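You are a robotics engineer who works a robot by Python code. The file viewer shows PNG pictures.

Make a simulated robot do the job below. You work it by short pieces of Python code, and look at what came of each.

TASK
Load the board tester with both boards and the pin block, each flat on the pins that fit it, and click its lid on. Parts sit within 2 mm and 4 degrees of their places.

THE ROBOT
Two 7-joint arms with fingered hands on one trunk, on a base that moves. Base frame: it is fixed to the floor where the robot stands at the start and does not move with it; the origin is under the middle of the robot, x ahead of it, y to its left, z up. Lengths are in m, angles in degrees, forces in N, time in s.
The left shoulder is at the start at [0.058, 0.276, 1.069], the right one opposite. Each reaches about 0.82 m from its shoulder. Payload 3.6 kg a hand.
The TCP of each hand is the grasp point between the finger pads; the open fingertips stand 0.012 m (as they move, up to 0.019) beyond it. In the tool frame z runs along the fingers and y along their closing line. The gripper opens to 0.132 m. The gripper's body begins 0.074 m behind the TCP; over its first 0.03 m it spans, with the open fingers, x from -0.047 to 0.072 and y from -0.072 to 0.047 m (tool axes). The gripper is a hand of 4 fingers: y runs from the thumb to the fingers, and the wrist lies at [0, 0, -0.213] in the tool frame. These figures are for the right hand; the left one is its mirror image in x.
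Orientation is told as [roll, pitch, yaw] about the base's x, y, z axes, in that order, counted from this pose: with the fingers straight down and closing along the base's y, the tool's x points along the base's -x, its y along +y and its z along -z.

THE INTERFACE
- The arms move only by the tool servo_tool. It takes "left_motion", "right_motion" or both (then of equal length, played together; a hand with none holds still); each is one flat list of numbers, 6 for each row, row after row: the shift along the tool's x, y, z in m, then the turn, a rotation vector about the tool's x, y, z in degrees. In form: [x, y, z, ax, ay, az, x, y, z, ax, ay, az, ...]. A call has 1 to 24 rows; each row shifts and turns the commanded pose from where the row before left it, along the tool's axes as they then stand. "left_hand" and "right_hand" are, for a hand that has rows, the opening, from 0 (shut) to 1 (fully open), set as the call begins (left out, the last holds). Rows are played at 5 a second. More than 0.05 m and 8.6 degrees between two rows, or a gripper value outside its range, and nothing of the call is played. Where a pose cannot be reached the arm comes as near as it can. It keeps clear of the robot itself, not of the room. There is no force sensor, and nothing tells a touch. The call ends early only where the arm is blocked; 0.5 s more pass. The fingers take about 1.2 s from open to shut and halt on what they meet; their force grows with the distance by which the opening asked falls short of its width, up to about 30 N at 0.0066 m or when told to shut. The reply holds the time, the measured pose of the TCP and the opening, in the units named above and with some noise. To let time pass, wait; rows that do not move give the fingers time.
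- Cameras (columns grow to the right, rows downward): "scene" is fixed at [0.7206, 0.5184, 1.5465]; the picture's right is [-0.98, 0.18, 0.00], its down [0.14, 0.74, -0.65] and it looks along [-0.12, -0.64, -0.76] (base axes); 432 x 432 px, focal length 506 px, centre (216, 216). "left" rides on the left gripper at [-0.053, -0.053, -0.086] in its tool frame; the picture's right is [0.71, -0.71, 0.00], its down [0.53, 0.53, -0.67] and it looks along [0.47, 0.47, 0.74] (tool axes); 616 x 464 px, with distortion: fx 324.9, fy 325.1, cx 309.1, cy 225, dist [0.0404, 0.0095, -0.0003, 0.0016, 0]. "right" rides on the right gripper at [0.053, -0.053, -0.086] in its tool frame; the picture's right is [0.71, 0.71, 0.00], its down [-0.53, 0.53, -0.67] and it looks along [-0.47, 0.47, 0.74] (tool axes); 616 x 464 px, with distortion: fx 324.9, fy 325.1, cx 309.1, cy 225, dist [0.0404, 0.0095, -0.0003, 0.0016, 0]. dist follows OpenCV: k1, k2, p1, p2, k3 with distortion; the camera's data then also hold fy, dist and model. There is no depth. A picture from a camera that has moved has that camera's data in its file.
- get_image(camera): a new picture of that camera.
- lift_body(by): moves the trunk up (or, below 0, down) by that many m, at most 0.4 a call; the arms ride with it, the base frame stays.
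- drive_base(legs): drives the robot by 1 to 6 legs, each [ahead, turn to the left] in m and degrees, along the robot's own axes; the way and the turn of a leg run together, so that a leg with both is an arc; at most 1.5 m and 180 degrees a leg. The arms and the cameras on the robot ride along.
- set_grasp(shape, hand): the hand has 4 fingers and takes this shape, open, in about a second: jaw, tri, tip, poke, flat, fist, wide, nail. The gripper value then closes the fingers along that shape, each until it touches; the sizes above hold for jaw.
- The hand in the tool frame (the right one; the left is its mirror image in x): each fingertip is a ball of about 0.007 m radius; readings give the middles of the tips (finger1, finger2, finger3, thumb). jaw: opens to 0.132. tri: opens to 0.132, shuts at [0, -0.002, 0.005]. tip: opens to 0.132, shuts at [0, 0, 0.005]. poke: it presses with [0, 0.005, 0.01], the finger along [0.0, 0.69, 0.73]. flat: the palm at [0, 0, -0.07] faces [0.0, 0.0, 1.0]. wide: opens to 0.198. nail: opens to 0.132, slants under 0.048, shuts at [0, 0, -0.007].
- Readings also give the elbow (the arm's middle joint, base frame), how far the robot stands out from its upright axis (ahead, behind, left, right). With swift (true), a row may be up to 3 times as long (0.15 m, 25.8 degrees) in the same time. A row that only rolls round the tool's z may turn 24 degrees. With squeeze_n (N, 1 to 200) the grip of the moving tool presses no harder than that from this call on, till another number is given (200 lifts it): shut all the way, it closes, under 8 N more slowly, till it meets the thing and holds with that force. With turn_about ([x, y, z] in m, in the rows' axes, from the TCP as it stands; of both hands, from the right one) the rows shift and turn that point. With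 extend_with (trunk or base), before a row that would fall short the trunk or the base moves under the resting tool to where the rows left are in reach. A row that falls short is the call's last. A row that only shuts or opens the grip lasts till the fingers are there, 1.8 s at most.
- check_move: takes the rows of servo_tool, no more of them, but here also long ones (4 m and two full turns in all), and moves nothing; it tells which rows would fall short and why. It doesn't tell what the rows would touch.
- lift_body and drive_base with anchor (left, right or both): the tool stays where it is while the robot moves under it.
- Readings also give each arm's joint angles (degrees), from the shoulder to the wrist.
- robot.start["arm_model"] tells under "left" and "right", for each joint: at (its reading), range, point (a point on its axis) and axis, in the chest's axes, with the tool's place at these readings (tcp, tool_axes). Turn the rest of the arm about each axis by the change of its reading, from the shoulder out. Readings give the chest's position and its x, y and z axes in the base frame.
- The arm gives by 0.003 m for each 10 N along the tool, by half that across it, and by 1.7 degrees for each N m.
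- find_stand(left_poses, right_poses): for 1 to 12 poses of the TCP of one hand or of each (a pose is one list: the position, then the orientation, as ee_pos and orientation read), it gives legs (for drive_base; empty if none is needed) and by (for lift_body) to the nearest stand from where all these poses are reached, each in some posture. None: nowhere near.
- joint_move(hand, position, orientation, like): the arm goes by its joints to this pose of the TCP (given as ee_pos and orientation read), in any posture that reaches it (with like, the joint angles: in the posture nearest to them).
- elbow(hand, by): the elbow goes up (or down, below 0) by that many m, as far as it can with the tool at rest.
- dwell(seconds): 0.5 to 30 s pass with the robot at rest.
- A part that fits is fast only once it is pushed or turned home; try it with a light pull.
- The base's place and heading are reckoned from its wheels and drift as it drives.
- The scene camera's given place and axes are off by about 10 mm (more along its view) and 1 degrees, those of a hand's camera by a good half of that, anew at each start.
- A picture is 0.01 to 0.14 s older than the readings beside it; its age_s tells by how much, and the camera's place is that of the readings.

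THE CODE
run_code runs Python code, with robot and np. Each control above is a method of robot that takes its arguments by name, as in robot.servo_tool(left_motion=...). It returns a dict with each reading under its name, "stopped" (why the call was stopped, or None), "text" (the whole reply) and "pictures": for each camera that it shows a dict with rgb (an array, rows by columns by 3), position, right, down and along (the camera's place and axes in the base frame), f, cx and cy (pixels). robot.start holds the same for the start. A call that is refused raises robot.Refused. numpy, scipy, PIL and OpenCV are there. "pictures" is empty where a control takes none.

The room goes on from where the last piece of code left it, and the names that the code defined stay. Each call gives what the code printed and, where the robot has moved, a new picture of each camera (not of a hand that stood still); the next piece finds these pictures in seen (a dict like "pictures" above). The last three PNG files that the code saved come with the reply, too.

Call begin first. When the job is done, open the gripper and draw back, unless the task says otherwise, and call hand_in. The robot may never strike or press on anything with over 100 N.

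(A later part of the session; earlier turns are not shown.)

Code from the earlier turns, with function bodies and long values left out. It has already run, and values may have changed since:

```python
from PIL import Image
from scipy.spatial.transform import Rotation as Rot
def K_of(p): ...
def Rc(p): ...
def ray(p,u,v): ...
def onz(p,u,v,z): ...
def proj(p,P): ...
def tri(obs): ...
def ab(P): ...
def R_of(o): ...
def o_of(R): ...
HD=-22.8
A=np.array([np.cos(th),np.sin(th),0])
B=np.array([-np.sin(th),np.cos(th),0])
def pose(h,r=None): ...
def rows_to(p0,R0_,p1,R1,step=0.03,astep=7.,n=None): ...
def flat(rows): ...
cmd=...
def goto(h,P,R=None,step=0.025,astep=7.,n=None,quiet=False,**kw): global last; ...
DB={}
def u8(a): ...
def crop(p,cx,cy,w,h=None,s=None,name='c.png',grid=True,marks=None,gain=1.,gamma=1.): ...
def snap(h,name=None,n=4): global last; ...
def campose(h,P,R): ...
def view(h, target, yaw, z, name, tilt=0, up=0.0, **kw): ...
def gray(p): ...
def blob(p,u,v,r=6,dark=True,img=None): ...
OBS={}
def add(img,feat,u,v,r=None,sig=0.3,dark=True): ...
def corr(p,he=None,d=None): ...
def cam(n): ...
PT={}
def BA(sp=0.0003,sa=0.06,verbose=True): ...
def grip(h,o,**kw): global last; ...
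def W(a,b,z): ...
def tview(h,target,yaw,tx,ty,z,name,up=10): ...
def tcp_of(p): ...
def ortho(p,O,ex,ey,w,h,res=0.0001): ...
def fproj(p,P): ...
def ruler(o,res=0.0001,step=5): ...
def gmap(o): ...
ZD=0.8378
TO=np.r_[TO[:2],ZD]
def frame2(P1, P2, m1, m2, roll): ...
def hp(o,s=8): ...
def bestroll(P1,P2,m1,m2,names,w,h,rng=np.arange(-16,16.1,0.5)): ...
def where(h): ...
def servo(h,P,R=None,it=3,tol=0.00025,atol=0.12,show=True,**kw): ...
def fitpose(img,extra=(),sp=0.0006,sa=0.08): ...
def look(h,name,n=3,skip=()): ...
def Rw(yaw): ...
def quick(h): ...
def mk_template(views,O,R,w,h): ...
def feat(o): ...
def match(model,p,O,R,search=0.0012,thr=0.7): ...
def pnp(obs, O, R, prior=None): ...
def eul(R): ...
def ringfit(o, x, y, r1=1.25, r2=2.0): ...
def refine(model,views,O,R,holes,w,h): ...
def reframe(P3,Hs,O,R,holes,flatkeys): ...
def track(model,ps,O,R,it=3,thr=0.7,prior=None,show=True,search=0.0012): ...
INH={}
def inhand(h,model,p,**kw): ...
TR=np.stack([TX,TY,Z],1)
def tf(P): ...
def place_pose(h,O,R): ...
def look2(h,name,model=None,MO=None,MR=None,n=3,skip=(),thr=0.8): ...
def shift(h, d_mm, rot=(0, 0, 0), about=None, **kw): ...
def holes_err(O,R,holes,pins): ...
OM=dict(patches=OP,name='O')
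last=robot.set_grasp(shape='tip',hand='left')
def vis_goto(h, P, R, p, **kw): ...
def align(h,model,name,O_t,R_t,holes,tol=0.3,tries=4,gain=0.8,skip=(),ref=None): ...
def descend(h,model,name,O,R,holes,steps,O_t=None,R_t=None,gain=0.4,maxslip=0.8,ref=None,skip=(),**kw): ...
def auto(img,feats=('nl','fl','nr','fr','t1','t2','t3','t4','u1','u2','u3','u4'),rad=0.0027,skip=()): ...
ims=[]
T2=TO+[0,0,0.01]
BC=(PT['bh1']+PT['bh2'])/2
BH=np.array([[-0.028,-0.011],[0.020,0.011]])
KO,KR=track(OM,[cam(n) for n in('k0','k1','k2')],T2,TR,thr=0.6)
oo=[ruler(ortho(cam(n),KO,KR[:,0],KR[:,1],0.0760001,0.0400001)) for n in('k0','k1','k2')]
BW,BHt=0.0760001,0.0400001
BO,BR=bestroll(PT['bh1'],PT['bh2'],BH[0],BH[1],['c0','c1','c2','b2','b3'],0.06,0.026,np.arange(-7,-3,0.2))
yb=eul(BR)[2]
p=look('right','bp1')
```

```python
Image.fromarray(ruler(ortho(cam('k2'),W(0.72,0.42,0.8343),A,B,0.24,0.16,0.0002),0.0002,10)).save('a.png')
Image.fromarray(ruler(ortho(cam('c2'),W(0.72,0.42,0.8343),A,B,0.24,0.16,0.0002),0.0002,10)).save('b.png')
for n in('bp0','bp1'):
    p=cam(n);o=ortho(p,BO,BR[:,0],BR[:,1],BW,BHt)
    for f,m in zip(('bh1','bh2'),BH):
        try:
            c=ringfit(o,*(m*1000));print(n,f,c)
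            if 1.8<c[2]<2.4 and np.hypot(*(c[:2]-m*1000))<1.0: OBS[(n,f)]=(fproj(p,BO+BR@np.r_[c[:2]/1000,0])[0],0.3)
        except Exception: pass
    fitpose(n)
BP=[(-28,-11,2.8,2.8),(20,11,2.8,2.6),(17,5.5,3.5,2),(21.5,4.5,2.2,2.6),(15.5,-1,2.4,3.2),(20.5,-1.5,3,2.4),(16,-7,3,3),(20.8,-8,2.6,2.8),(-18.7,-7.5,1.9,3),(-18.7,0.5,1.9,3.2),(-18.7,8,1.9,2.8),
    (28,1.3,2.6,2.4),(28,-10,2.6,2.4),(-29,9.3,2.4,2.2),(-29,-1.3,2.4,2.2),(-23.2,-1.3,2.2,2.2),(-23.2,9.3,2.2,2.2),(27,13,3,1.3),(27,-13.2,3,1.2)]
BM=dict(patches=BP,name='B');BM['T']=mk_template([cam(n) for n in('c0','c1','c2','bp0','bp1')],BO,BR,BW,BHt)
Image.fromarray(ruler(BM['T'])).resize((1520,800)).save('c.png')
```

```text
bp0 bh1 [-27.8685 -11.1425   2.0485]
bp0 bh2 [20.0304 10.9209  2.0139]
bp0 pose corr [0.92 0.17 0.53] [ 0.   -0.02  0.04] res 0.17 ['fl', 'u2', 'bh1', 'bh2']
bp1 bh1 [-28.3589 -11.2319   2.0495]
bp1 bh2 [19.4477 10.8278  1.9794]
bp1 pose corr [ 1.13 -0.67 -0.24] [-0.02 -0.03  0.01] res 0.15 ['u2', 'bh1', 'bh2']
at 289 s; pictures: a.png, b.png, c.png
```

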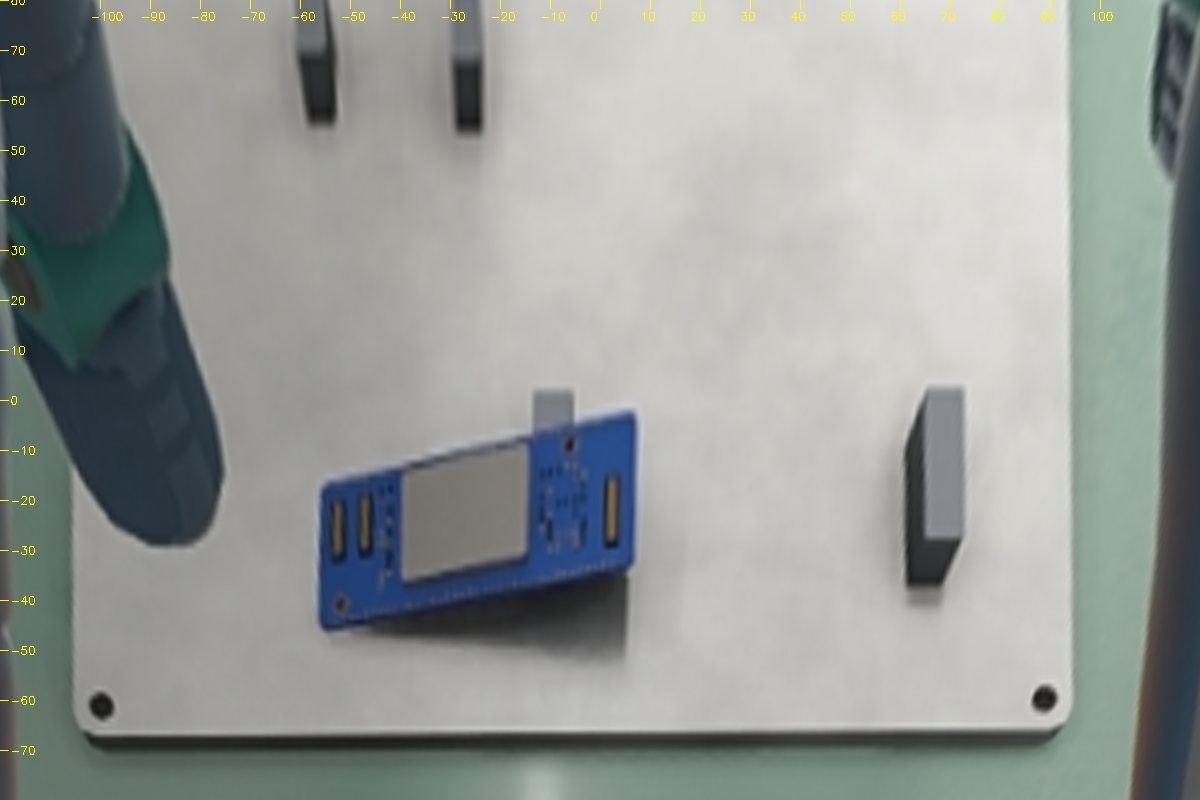

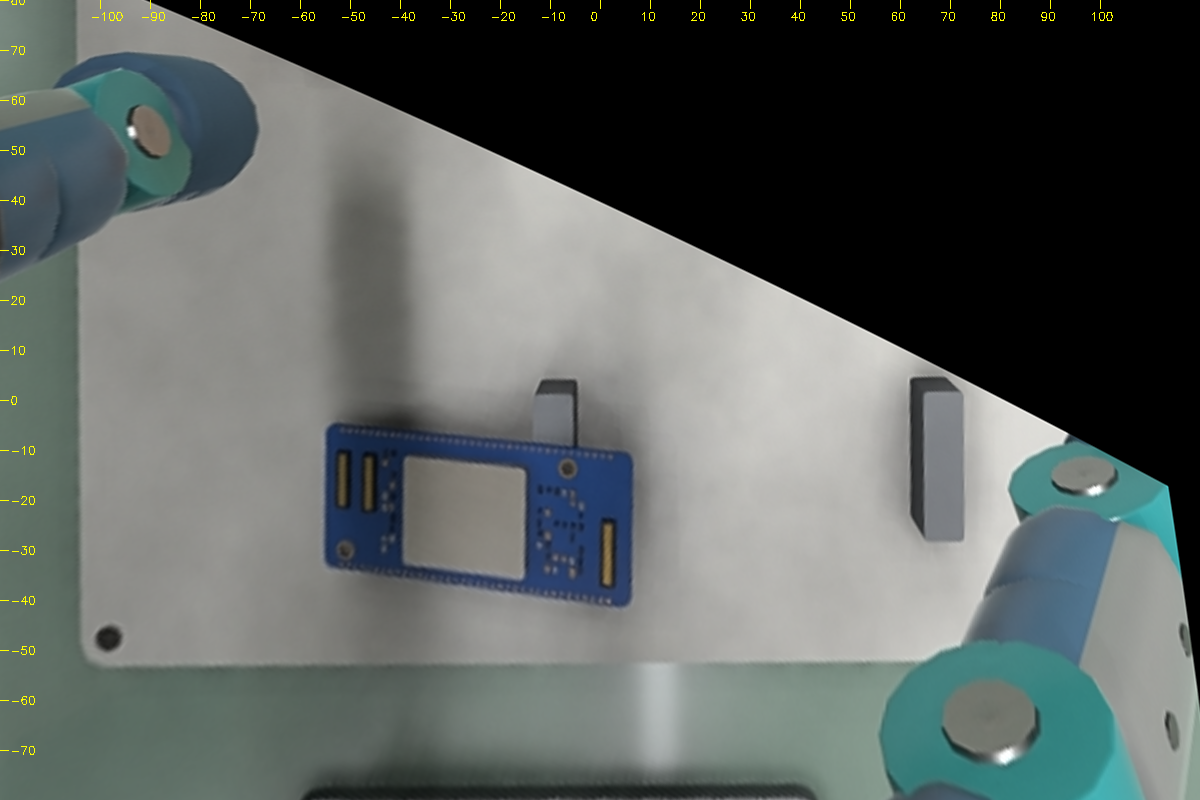

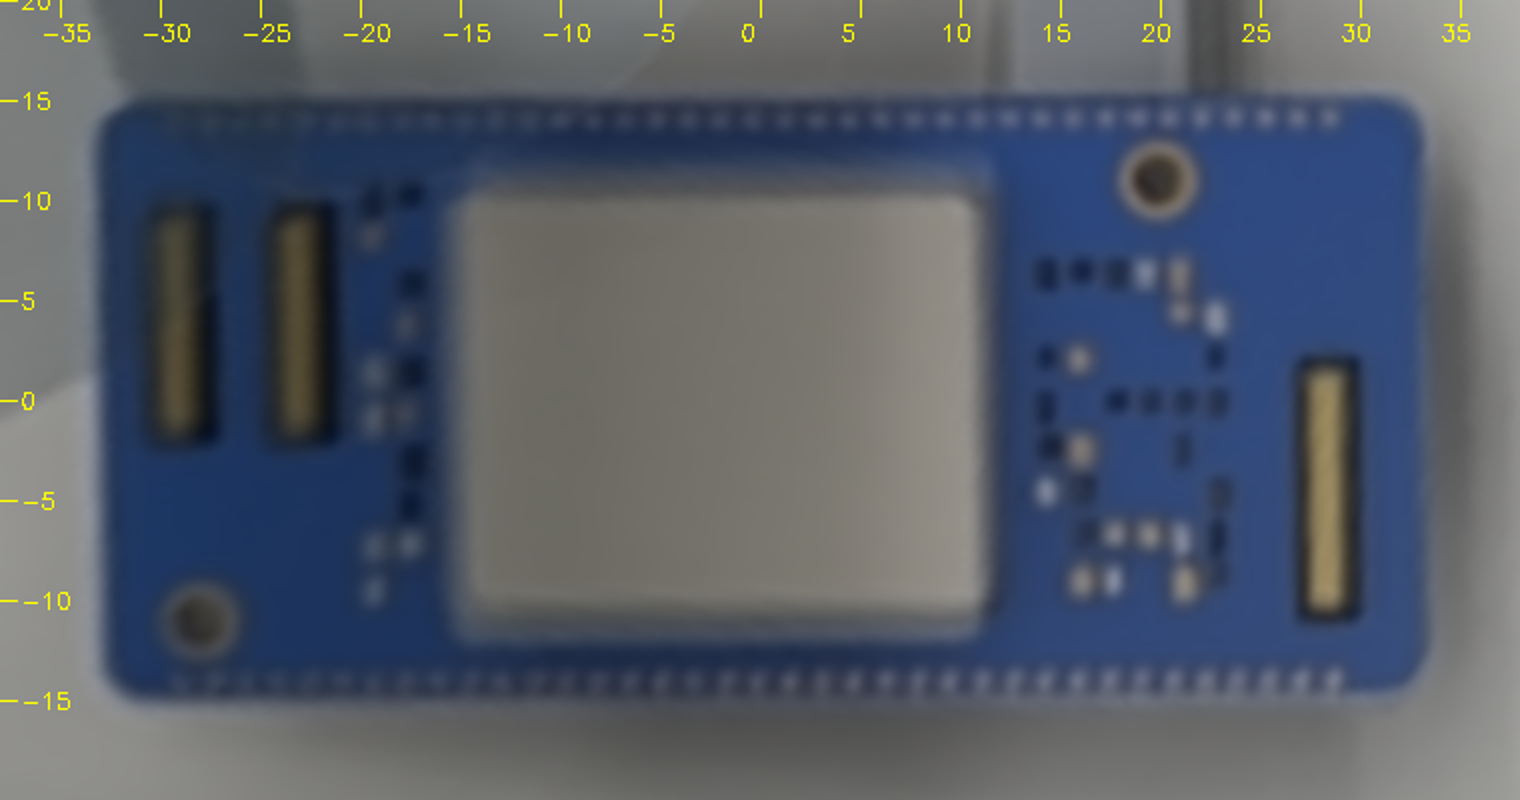

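```python
BM['F']=feat(BM['T'])
bviews=[cam(n) for n in('c0','c1','c2','bp0','bp1','b2','b3')]
P3,Hs=refine(BM,bviews,BO,BR,BH,BW,BHt)
for k,v in P3.items(): print(tuple(map(float,k)),np.round(v*1000-np.r_[k,0],2),end='; ')
BM['P3']={tuple(map(float,k)):v for k,v in P3.items()};print()
for n in('c0','c1','c2','bp0','bp1'):
    O,R=track(BM,cam(n),BO,BR);print(n,(O-BO)*1000,eul(R))
FX=np.diag([1.,-1,-1])
Rg=Rot.from_euler('xyz',[0,-4,yb],degrees=True).as_matrix()@FX
Pg=BO-Rg@np.array([0,-0.0013,-0.0048]);print(Pg)
vis_goto('right',Pg+[0,0,0.008],Rg,cam('bp1'),step=0.005)
p=look('right','bp2');O,R=track(BM,p,BO,BR);Pt,Rt=tcp_of(p);print('board in tool',Rt.T@(O-Pt)*1000,eul(Rt.T@R),p['tips'])
Pg2=O-Rg@np.array([0,-0.0013,-0.0048])
vis_goto('right',Pg2,Rg,p,step=0.003)
p=look('right','bp3');O,R=track(BM,p,BO,BR);Pt,Rt=tcp_of(p);print('board in tool',Rt.T@(O-Pt)*1000,eul(Rt.T@R),p['tips'])
crop(p,308,200,300,220,s=4,name='b.png',marks=fproj(p,[BO+BR@np.r_[m,0] for m in BH]))
```

```text
hole [-28.0249 -11.024   -0.0656] 0.3 2.352695461991634
hole [19.9383 10.9783 -0.0165] 0.3 2.3664571364396134
(-28.0, -11.0) [0.09 0.07 0.05]; (20.0, 11.0) [ 0.05  0.03 -0.01]; (17.0, 5.5) [0.05 0.01 0.13]; (21.5, 4.5) [ 0.12 -0.    0.28]; (15.5, -1.0) [0.04 0.03 0.07]; (20.5, -1.5) [-0.08 -0.05 -0.23]; (16.0, -7.0) [0.06 0.01 0.16]; (20.8, -8.0) [0.05 0.02 0.09]; (-18.7, -7.5) [0.15 0.06 0.27]; (-18.7, 0.5) [0.26 0.07 0.34]; (-18.7, 8.0) [0.23 0.08 0.34]; (28.0, 1.3) [0.12 0.05 0.33]; (28.0, -10.0) [0.08 0.03 0.23]; (-29.0, -1.3) [0.39 0.11 0.52]; (-23.2, -1.3) [0.37 0.11 0.56]; (27.0, 13.0) [ 0.1  -0.07  0.17]; (27.0, -13.2) [-0.1 -0.  -0.4]; (-29.0, 9.3) [0.61 0.17 0.78]; (-23.2, 9.3) [0.52 0.21 0.7 ]; 
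n [17] rms 0.06 sd mm [0.08 0.12 0.25] deg [0.44 0.37 0.23]
c0 [ 0.0141  0.0608 -0.1824] [ -0.5689 -11.4332 -23.5942]
n [19] rms 0.08 sd mm [0.18 0.16 0.47] deg [0.31 0.25 0.08]
c1 [0.0187 0.0008 0.169 ] [ -0.3827 -11.8122 -23.7399]
n [19] rms 0.08 sd mm [0.13 0.14 0.34] deg [0.35 0.3  0.16]
c2 [0.0752 0.0154 0.2345] [ -0.695  -11.7529 -23.6567]
n [18] rms 0.12 sd mm [0.15 0.07 0.32] deg [0.33 0.25 0.11]
bp0 [0.063  0.0007 0.0788] [ -0.6016 -11.7463 -23.6958]
n [19] rms 0.12 sd mm [0.12 0.06 0.2 ] deg [0.22 0.17 0.09]
bp1 [-0.007   0.0225  0.0529] [ -0.602  -11.7711 -23.6317]
[0.7935 0.0956 0.8283]
bp2 pose corr [ 0.02 -0.05 -0.02] [-0. -0.  0.] res 0.01 ['u2']
n [19] rms 0.13 sd mm [0.1  0.05 0.17] deg [0.21 0.17 0.09]
board in tool [-0.8692 -1.5823  3.0516] [179.1485   7.9759  -0.3511] [[ 0.096   0.0001 -0.01  ]
 [-0.0001  0.0266 -0.0068]
 [-0.0968  0.     -0.0099]
 [ 0.0001 -0.0275 -0.0066]]
bp3 pose corr [ 0.28 -0.22 -0.36] [-0.   -0.03  0.01] res 0.05 ['u2']
n [19] rms 0.12 sd mm [0.1  0.05 0.15] deg [0.19 0.15 0.09]
board in tool [-0.2275 -1.116  -4.1296] [179.5804   7.9247   0.2376] [[ 0.096   0.0001 -0.01  ]
 [-0.0001  0.0266 -0.0068]
 [-0.0968  0.     -0.0099]
 [ 0.0001 -0.0275 -0.0066]]
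at 294 s; pictures: scene, right, b.png
```

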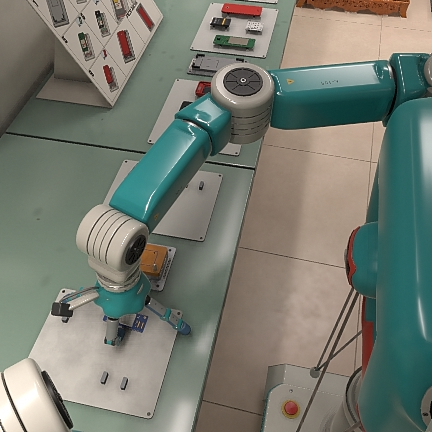

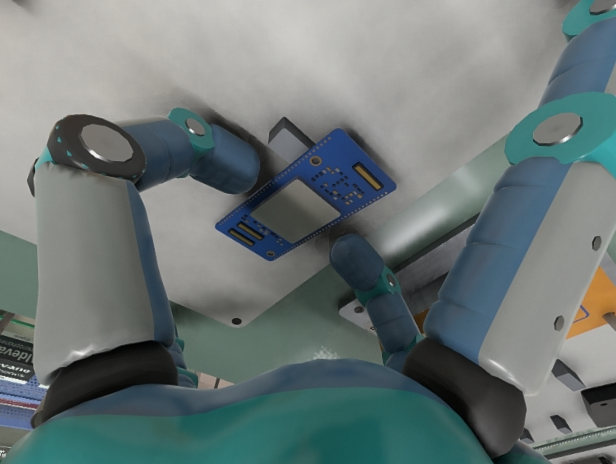

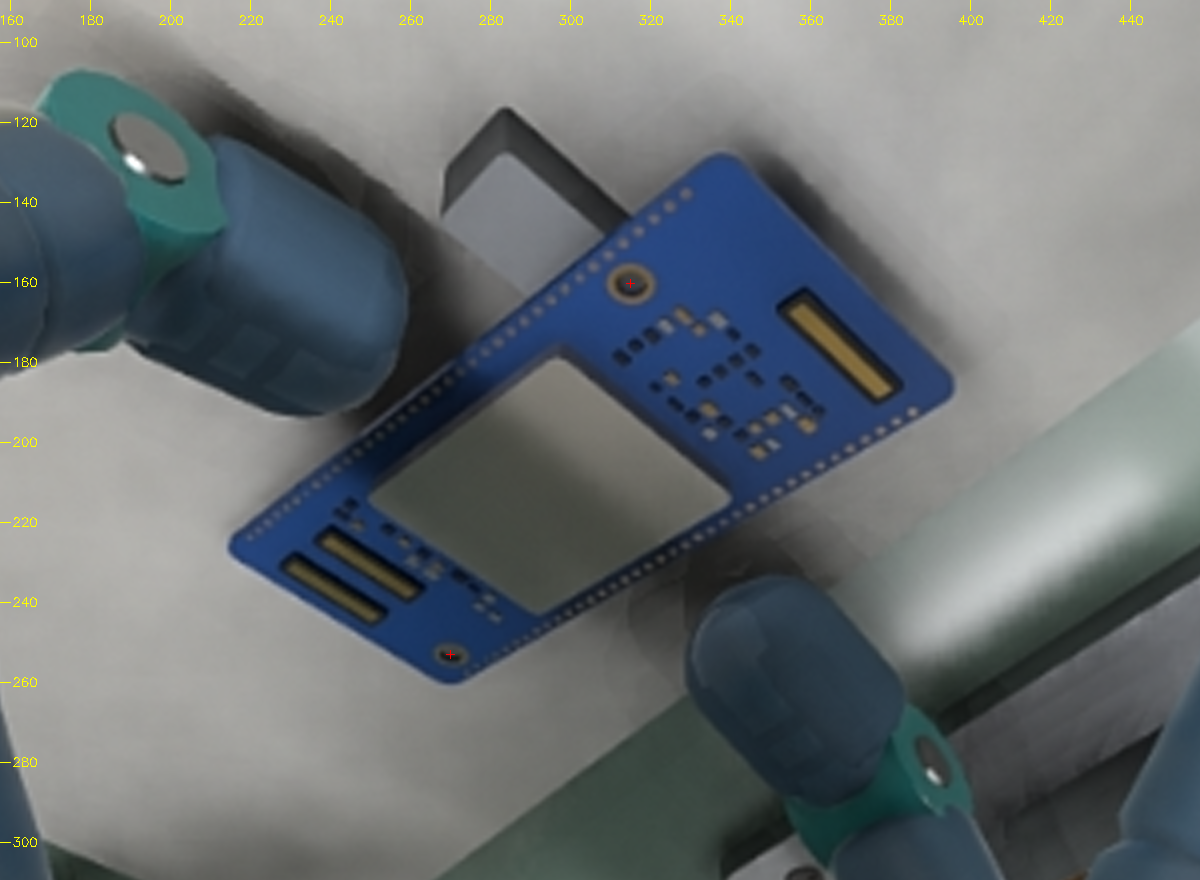

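```python
goto('right',cmd['right'][0]+[0,0,-0.001],quiet=True)
p=look('right','bp4',n=2);O,R=track(BM,p,BO,BR);Pt,Rt=tcp_of(p);print('board in tool',Rt.T@(O-Pt)*1000,eul(Rt.T@R))
grip('right',0.0,squeeze_n=5)
p=look('right','bp5',n=1);O,R=track(BM,p,O,R);Pt,Rt=tcp_of(p);print('board in tool',Rt.T@(O-Pt)*1000,eul(Rt.T@R),p['tips'])
o1=crop(p,308,200,260,190,s=4,name=None)
goto('right',cmd['right'][0]+[0,0,0.009],step=0.004,quiet=True)
p=look('right','bp6',n=2);print(p['tips'],last['right_finger_gap'])
o2=crop(p,308,200,260,190,s=4,name=None)
Image.fromarray(np.vstack([o1,o2])).save('a.png')
```

```text
bp4 pose corr [ 0.85 -0.58  1.44] [-0.05  0.01  0.02] res 0.48 ['nl', 'u2']
n [19] rms 0.12 sd mm [0.09 0.05 0.14] deg [0.19 0.14 0.09]
board in tool [ 0.2515 -0.8096 -5.4423] [179.5916   7.9748   0.1928]
gap 0.0256 [[0.0904, 0.0002, -0.0041], [-0.0001, 0.0183, -0.0075], [-0.0891, 0.0005, -0.0052], [-0.0001, -0.0183, -0.0082]] None
bp5 pose corr [-0.11 -0.61  0.31] [-0.02  0.02  0.02] res 0.06 ['u2']
n [19] rms 0.13 sd mm [0.09 0.05 0.14] deg [0.2  0.15 0.09]
board in tool [ 0.4963 -0.8933 -4.4868] [179.6416   6.3671   0.0744] [[ 0.0817 -0.0006 -0.0004]
 [-0.0001  0.0183 -0.0075]
 [-0.088  -0.0001 -0.0029]
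 [-0.0001 -0.0183 -0.0082]]
bp6 pose corr [ 0.59 -0.54 -0.69] [-0.01 -0.05  0.03] res 0.09 ['u2']
[[ 0.079  -0.0006  0.0019]
 [ 0.      0.0169 -0.0075]
 [-0.0809  0.0001  0.0008]
 [ 0.0001 -0.019  -0.0075]] 0.0218
at 300 s; pictures: scene, right, a.png
```

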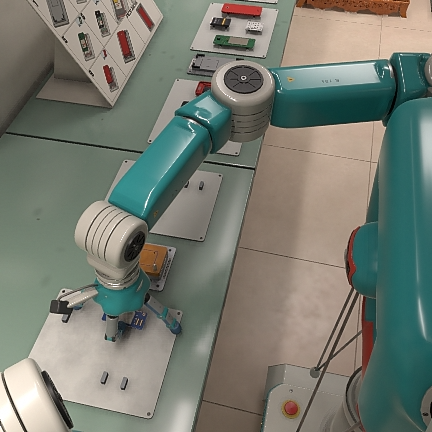

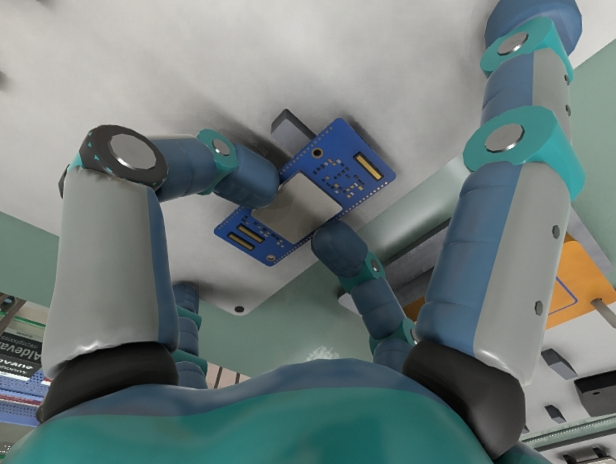

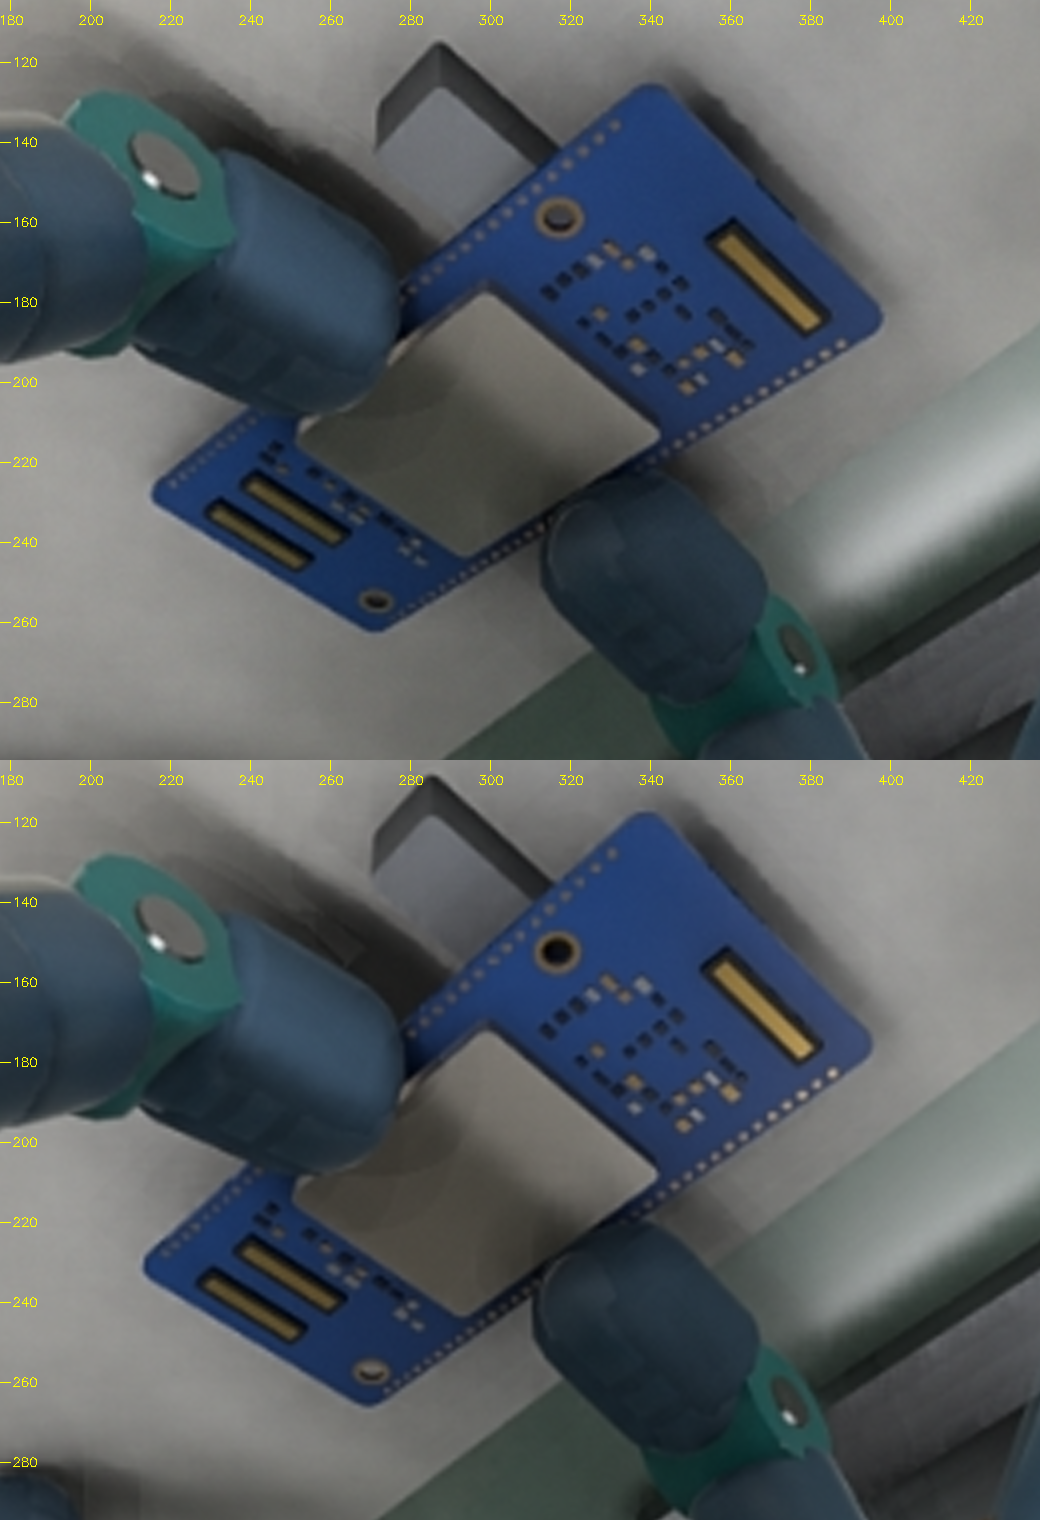

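```python
INH['right']=(np.array([0.4,-1.5,-3.5])/1000,Rot.from_euler('xyz',[180,0,0],degrees=True).as_matrix())
inhand('right',BM,cam('bp6'),search=0.0015)
goto('right',cmd['right'][0]+[0,0,0.056],step=0.008,quiet=True)
p=look('right','bp7',n=2);O,R=inhand('right',BM,p)
KR=TR@Rot.from_euler('z',eul(TR.T@KR)[2],degrees=True).as_matrix()
KO=np.r_[KO[:2],ZD+0.0099]
KM=dict(patches=[(32,14,3,3),(-32,14,3,3),(32,-14,3,3),(-32,-14,3,3)],name='K')
KM['T']=mk_template([cam(n) for n in('k0','k1','k2')],KO,KR,0.0800001,0.0440001);KM['F']=feat(KM['T'])
P1,R1=place_pose('right',KO+[0,0,0.048],KR);vis_goto('right',P1,R1,p,step=0.015)
p=look2('right','bq0',KM,KO,KR);O,R=inhand('right',BM,p)
print(np.round(np.array([(O+R@np.r_[m,0])-(KO+KR@np.r_[m,0]) for m in BH])@TR*1000,2))
crop(p,308,180,440,360,s=3,name='a.png',marks=fproj(p,[KO+KR@np.r_[m,0.0046] for m in BH]))
```

```text
n [19] rms 0.13 sd mm [0.09 0.05 0.14] deg [0.21 0.19 0.09]
in tool [ 0.64 -1.31 -3.43] [178.99   0.47   0.17] | tester frame [-15.73 110.72   1.97] [-1.18 -4.34 -1.18]
bp7 pose corr [ 0.49 -0.12 -0.01] [-0.01 -0.02  0.02] res 0.04 ['fl']
n [17] rms 0.08 sd mm [0.09 0.06 0.16] deg [0.24 0.21 0.11]
in tool [ 0.6  -1.26 -3.31] [179.27   0.4    0.23] | tester frame [-14.59 111.7   59.04] [-1.01 -4.27 -1.23]
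bq0 pose corr [1.14 0.09 0.83] [0.   0.   0.04] res 0.5 ['nl', 't3', 't4', 'u2']
bq0 pose corr [ 1.3  -0.04  0.8 ] [0.03 0.03 0.03] res 0.59 ['nl', 't3', 't4', 'u2', 'mK_32_14', 'mK_32_-14']
n [19] rms 0.14 sd mm [0.09 0.05 0.14] deg [0.22 0.19 0.09]
in tool [ 0.67 -1.32 -3.39] [179.1    0.47   0.18] | tester frame [-0.37  0.17 56.76] [-0.32 -0.29  0.36]
[[-0.46  0.1  46.78]
 [-0.55  0.3  46.9 ]]
at 306 s; pictures: scene, right, a.png
```

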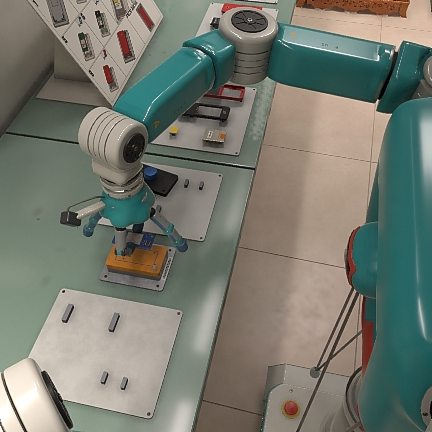

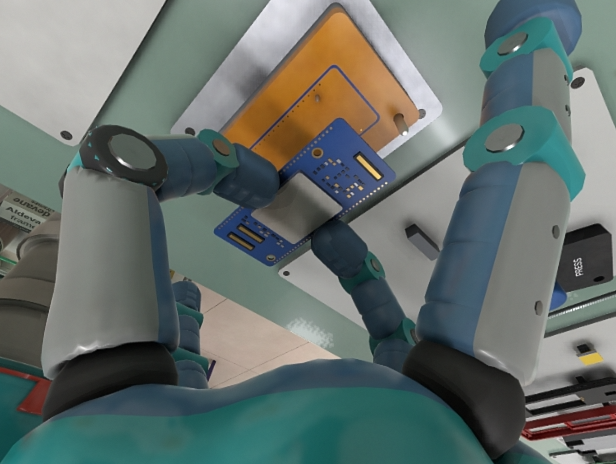

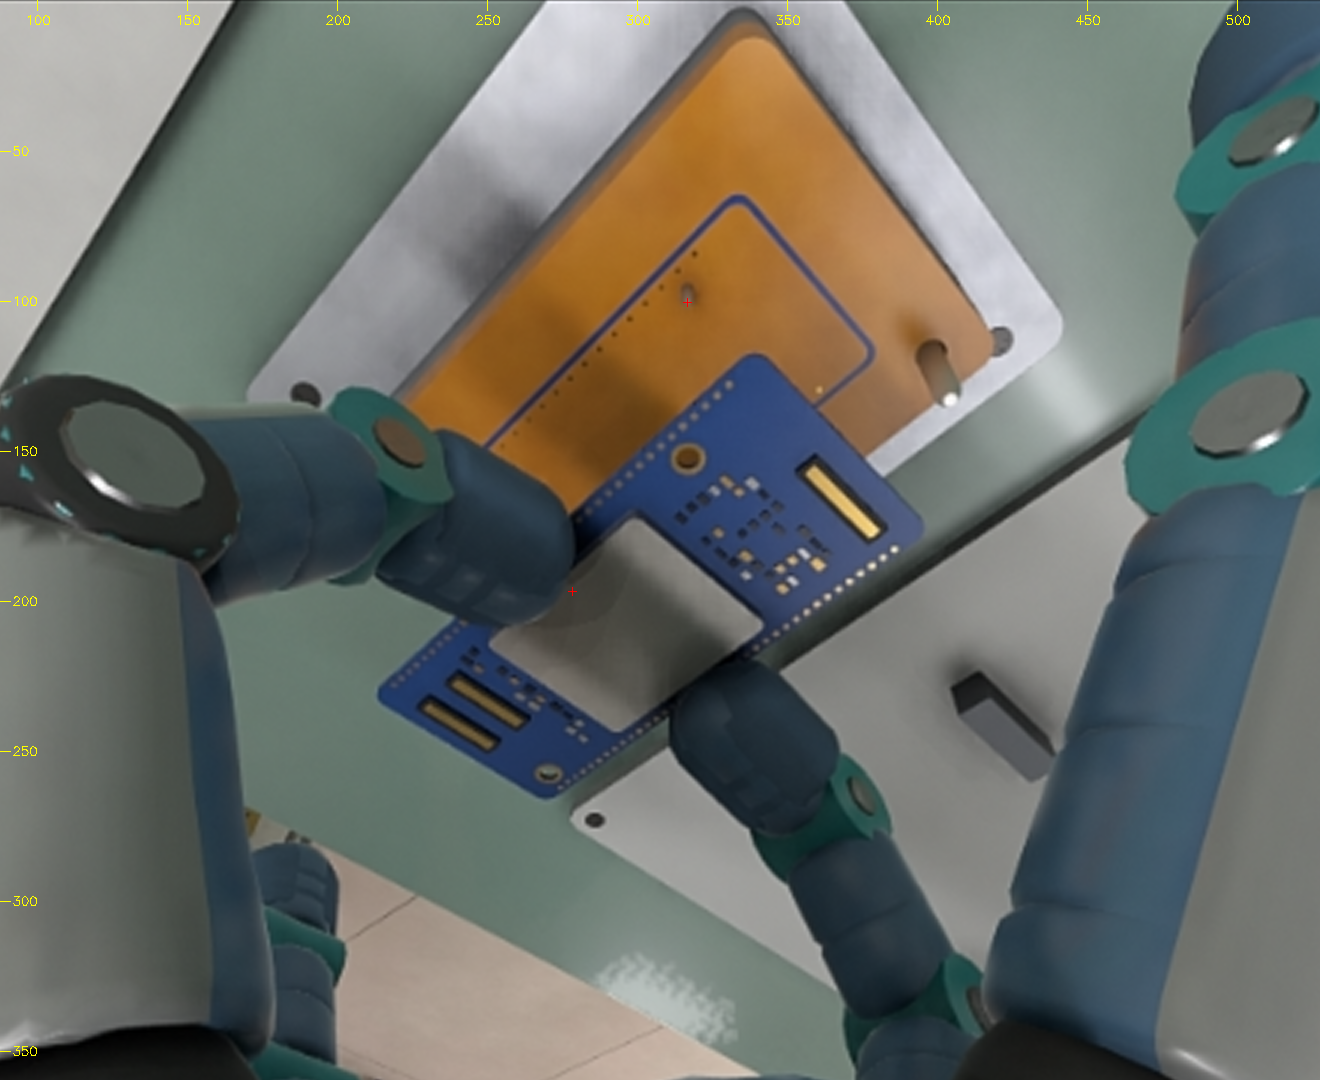

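```python
def berr(O,R): return np.round(np.array([(O+R@np.r_[m,0])-(KO+KR@np.r_[m,0]) for m in BH])@TR*1000,2)
P1,R1=place_pose('right',KO+[0,0,0.009],KR);vis_goto('right',P1,R1,p,step=0.007)
p=look2('right','bq1',KM,KO,KR,skip=('nr','nl','fr'));O,R=inhand('right',BM,p);print(berr(O,R))
crop(p,308,170,340,330,s=4,name='a.png',marks=fproj(p,[KO+KR@np.r_[m,0.0046] for m in BH]+[PT[f] for f in('Pn','Pf','nl','fl','fr','nr')]))
```

```text
bq1 pose corr [ 0.8   0.18 -0.21] [ 0.   -0.04 -0.01] res 0.07 ['t3', 'u2']
bq1 pose corr [ 0.84  0.29 -0.25] [-0.   -0.03  0.02] res 0.12 ['t3', 'u2', 'mK_32_14', 'mK_-32_14']
n [19] rms 0.12 sd mm [0.09 0.05 0.14] deg [0.2  0.18 0.09]
in tool [ 0.69 -1.33 -3.4 ] [179.11   0.49   0.17] | tester frame [ 0.14 -0.55 18.8 ] [ 0.16 -0.1  -0.16]
[[-0.05 -0.37  8.82]
 [ 0.06 -0.61  8.97]]
at 310 s; pictures: scene, right, a.png
```

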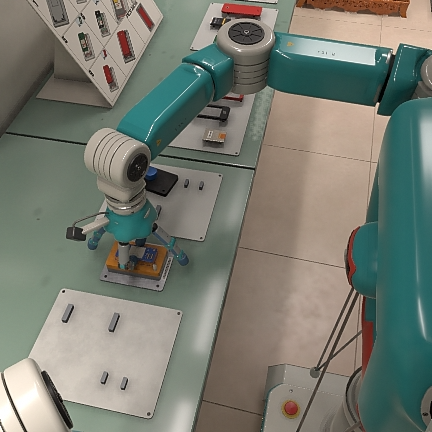

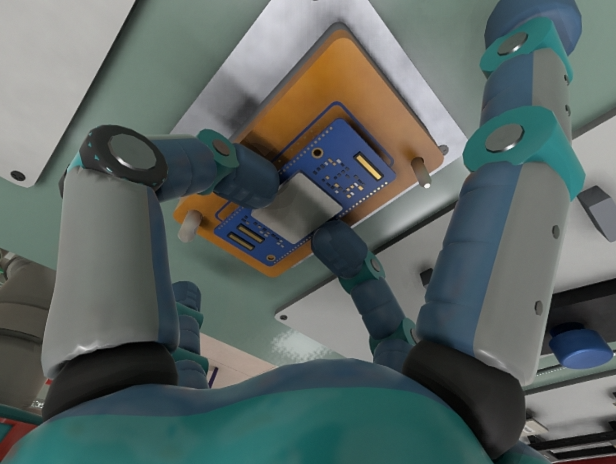

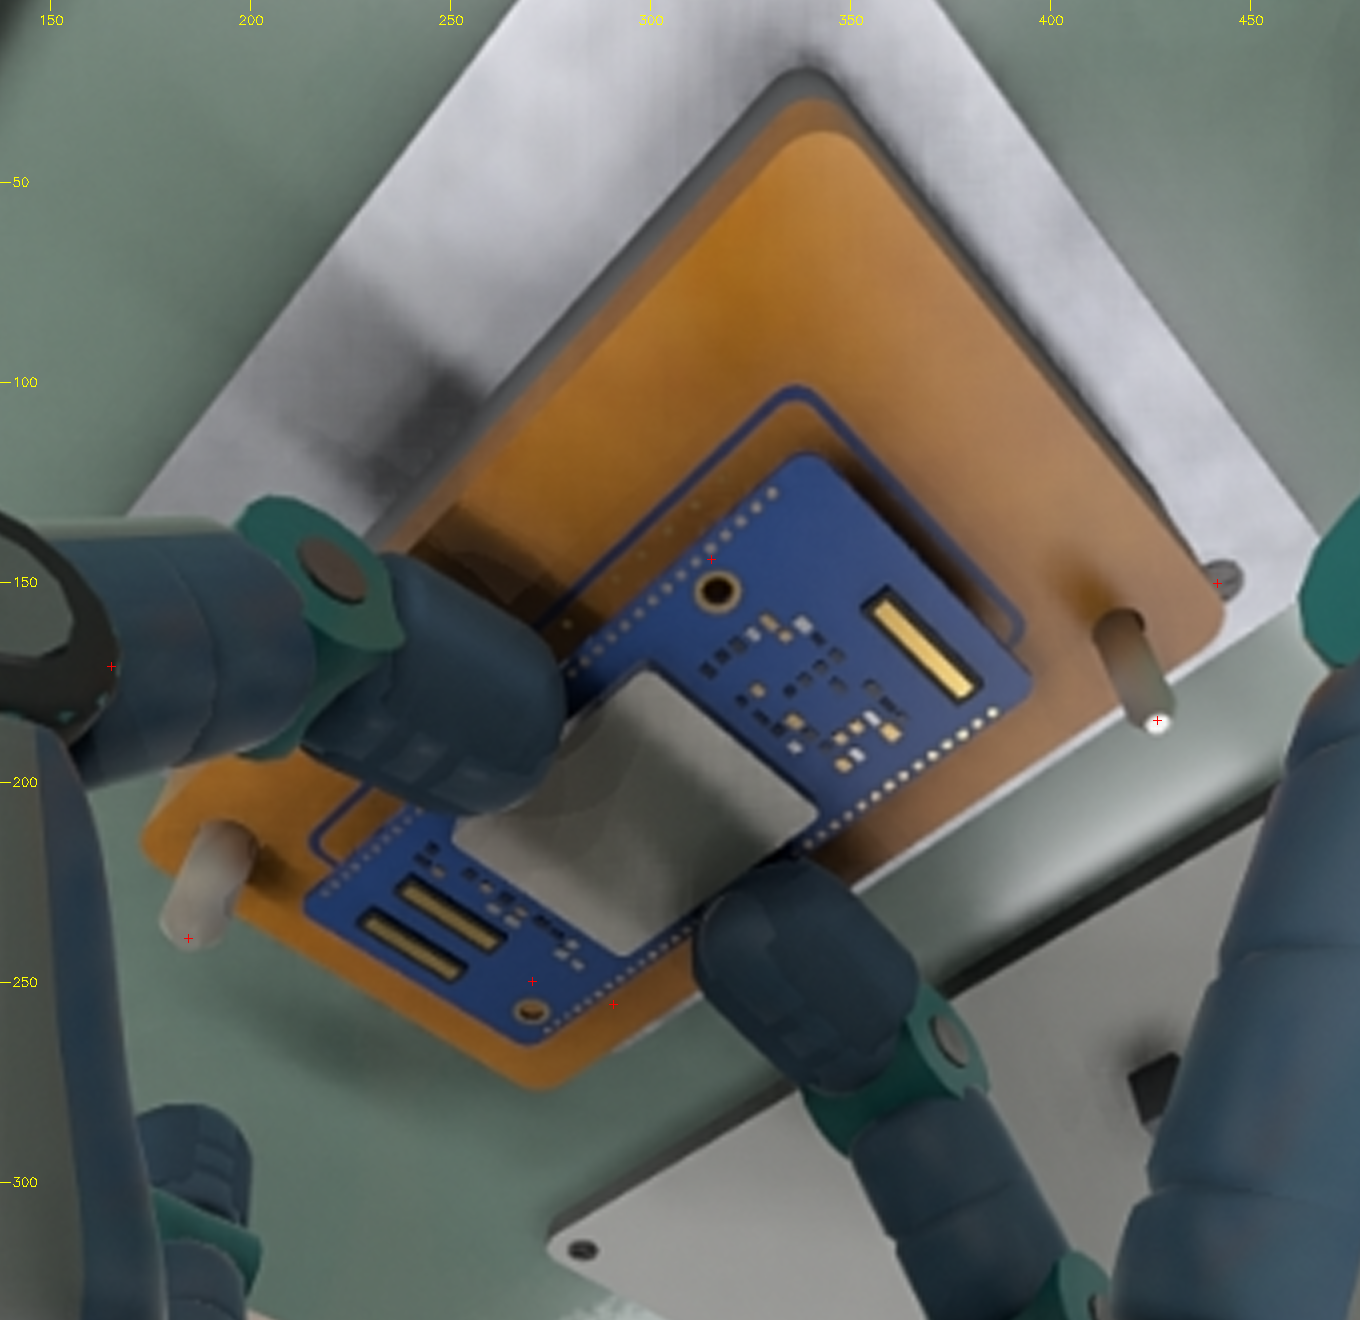

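```python
SK=('nr','nl','fr')
shift('right',[0,0.45,-2.2],[0,0,0.2],n=2)
for k in range(4):
    p=look2('right','bq2',KM,KO,KR,skip=SK);O,R=inhand('right',BM,p,show=False);e=berr(O,R);print(e.tolist())
    if np.hypot(e[:,0],e[:,1]).max()<0.38: break
    m=e.mean(0);shift('right',[-0.6*m[0],-0.6*m[1],0],n=2)
crop(p,305,195,220,180,s=6,name='a.png',marks=fproj(p,[KO+KR@np.r_[m,0.0046] for m in BH]))
```

```text
bq2 pose corr [-0.61 -0.08  0.98] [-0.02  0.07 -0.01] res 0.15 ['t3', 'u2']
bq2 pose corr [-0.74 -0.07  0.99] [-0.02  0.05 -0.02] res 0.13 ['t3', 'u2', 'mK_32_14']
in tool [ 0.69 -1.33 -3.4 ] [179.11   0.5    0.17] | tester frame [-0.39  0.12 16.86] [ 0.17 -0.12 -0.15]
[[-0.58, 0.29, 6.87], [-0.47, 0.07, 7.03]]
bq2 pose corr [ 0.25  0.56 -1.25] [-0.   -0.05 -0.06] res 0.16 ['t3', 'u2']
in tool [ 0.69 -1.33 -3.4 ] [179.15   0.51   0.16] | tester frame [ 0.7   0.1  16.93] [ 0.22 -0.05 -0.17]
[[0.51, 0.28, 6.96], [0.62, 0.04, 7.08]]
bq2 pose corr [ 0.27  0.59 -1.24] [ 0.   -0.05 -0.05] res 0.15 ['t3', 'u2']
in tool [ 0.69 -1.33 -3.4 ] [179.15   0.51   0.16] | tester frame [ 0.73  0.08 16.92] [ 0.22 -0.04 -0.17]
[[0.53, 0.26, 6.96], [0.64, 0.02, 7.08]]
bq2 pose corr [ 0.27  0.58 -1.25] [ 0.   -0.05 -0.05] res 0.15 ['t3', 'u2']
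in tool [ 0.69 -1.33 -3.4 ] [179.15   0.51   0.16] | tester frame [ 0.73  0.07 16.92] [ 0.23 -0.05 -0.17]
[[0.54, 0.26, 6.96], [0.65, 0.01, 7.08]]
at 318 s; pictures: scene, a.png
```

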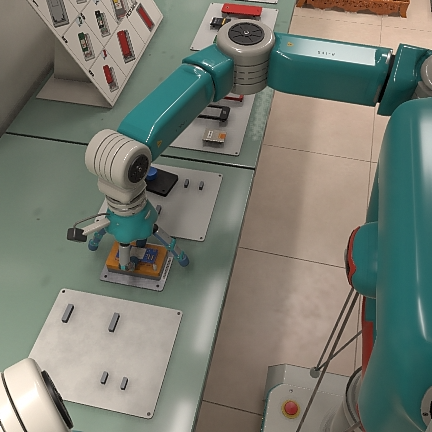

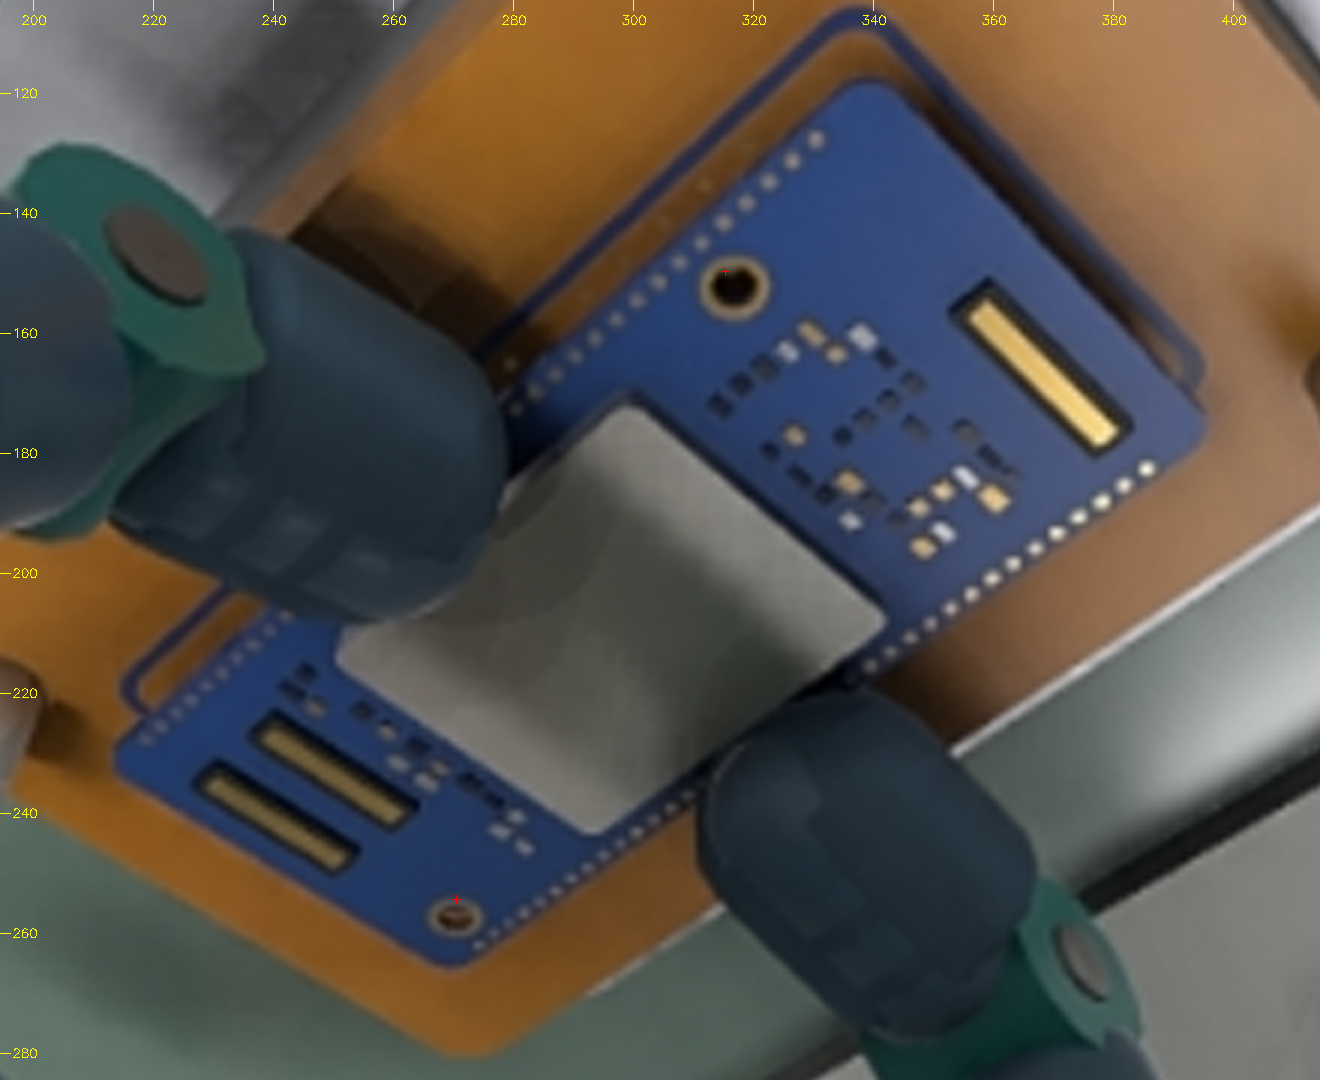

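```python
shift('right',[0.65,0.1,-0.9],[0,0,0.1],n=2)
p=look2('right','bq3',KM,KO,KR,skip=SK);O,R=inhand('right',BM,p,show=False);e=berr(O,R);print(e.tolist())
oo=[crop(p,305,200,200,150,s=6,name=None)]
if np.hypot(e[:,0],e[:,1]).max()<0.65:
    shift('right',[0,0,-1.6],n=2)
    p=look2('right','bq4',KM,KO,KR,skip=SK);O,R=inhand('right',BM,p,show=False);e=berr(O,R);print(e.tolist())
    oo.append(crop(p,305,200,200,150,s=6,name=None))
Image.fromarray(np.vstack(oo)).save('a.png')
```

```text
bq3 pose corr [ 0.92 -0.24 -0.21] [-0.06 -0.02 -0.03] res 0.2 ['t3', 'u2']
bq3 pose corr [ 0.83 -0.48 -0.06] [-0.05 -0.05 -0.09] res 0.28 ['t3', 'u2', 'mK_32_14']
in tool [ 0.69 -1.33 -3.4 ] [179.11   0.49   0.16] | tester frame [-0.55 -0.36 16.86] [0.16 0.   0.37]
[[-0.64, -0.44, 6.93], [-0.73, -0.23, 6.99]]
at 320 s; pictures: scene, a.png
```

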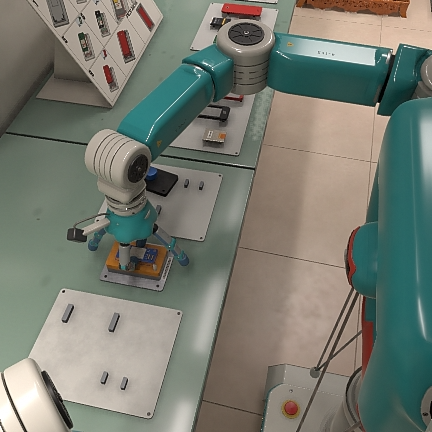

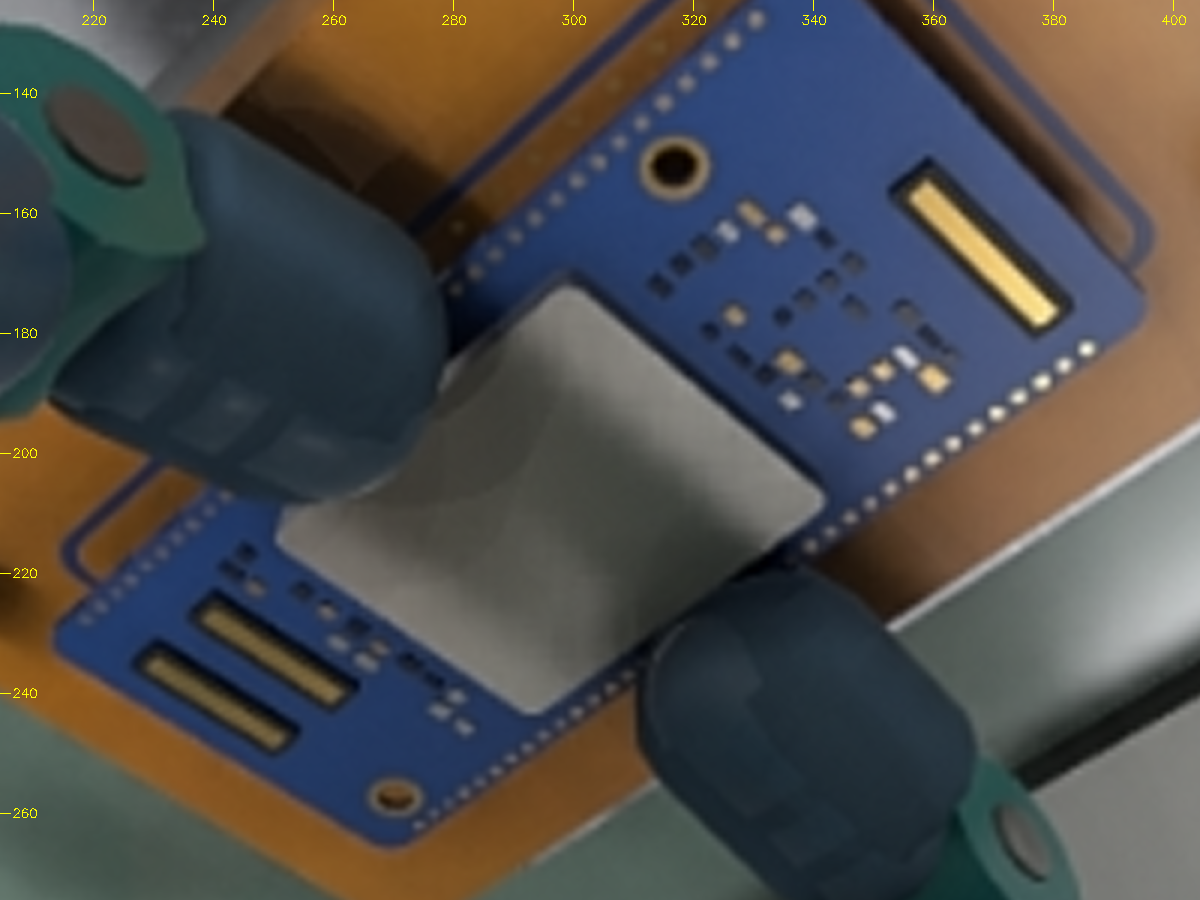

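```python
oo=[]
for k in range(7):
    m=e.mean(0);err=np.hypot(e[:,0],e[:,1]).max()
    if m[2]<3.2: break
    if err<0.55 or m[2]<5.2: d=[-0.25*m[0],-0.25*m[1],-1.5]
    else:
        n_=np.hypot(m[0],m[1]);s_=max(0.5,0.55/n_);d=[-s_*m[0],-s_*m[1],-0.5 if m[2]>6.6 else 0]
    shift('right',d,n=2)
    p=look2('right','bq5',KM,KO,KR,n=2,skip=SK);O,R=inhand('right',BM,p,show=False);e=berr(O,R);print('>>',np.round(d,2),e.tolist())
    oo.append(crop(p,305,200,200,150,s=3,name=None))
    if abs(INH['right'][0][2]+0.0034)>0.0005 or abs(eul(INH['right'][1])[1]-0.5)>1.2: print('board moved in the grip');break
if len(oo)%2: oo.append(oo[0]*0)
Image.fromarray(np.vstack([np.hstack(oo[i:i+2]) for i in range(0,len(oo),2)])).save('a.png')
crop(p,305,200,200,150,s=6,name='b.png')
```

```text
bq5 pose corr [ 1.36 -0.11  0.39] [-0.01 -0.01  0.01] res 0.2 ['t3', 'u2']
in tool [ 0.69 -1.33 -3.41] [179.3    0.57   0.15] | tester frame [ 0.67  0.52 15.69] [ 0.33 -0.11  0.36]
>> [ 0.49  0.24 -0.5 ] [[0.58, 0.44, 5.67], [0.48, 0.64, 5.89]]
bq5 pose corr [ 1.22 -0.01  0.41] [-0.   -0.01  0.01] res 0.19 ['t3', 'u2']
in tool [ 0.69 -1.34 -3.41] [179.29   0.57   0.14] | tester frame [ 0.33  0.19 15.71] [ 0.33 -0.11  0.35]
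>> [-0.39 -0.39  0.  ] [[0.24, 0.11, 5.69], [0.15, 0.31, 5.91]]
bq5 pose corr [-0.47  0.13  0.72] [-0.01  0.05 -0.02] res 0.11 ['t3']
in tool [ 0.69 -1.34 -3.42] [179.22   0.55   0.14] | tester frame [-0.41 -0.67 13.88] [0.2  0.   0.38]
>> [-0.05 -0.05 -1.5 ] [[-0.49, -0.76, 3.94], [-0.59, -0.54, 4.02]]
bq5 pose corr [ 1.02 -0.33  0.24] [-0.05 -0.   -0.  ] res 0.18 ['t3', 'u2']
in tool [ 0.74 -1.4  -3.5 ] [179.26   0.67   0.06] | tester frame [ 0.06  0.06 13.43] [ 0.28 -0.24  0.5 ]
>> [ 0.14  0.16 -1.5 ] [[0.0, -0.09, 3.36], [-0.15, 0.24, 3.67]]
bq5 pose corr [ 0.18  0.12 -0.36] [ 0.01 -0.03 -0.  ] res 0.06 ['t3']
in tool [ 0.71 -1.37 -3.44] [179.2    0.58   0.13] | tester frame [ 1.3   0.09 12.19] [ 0.28 -0.16  0.37]
>> [ 0.02 -0.02 -1.5 ] [[1.22, 0.01, 2.16], [1.12, 0.22, 2.4]]
at 328 s; pictures: scene, right, a.png, b.png
```

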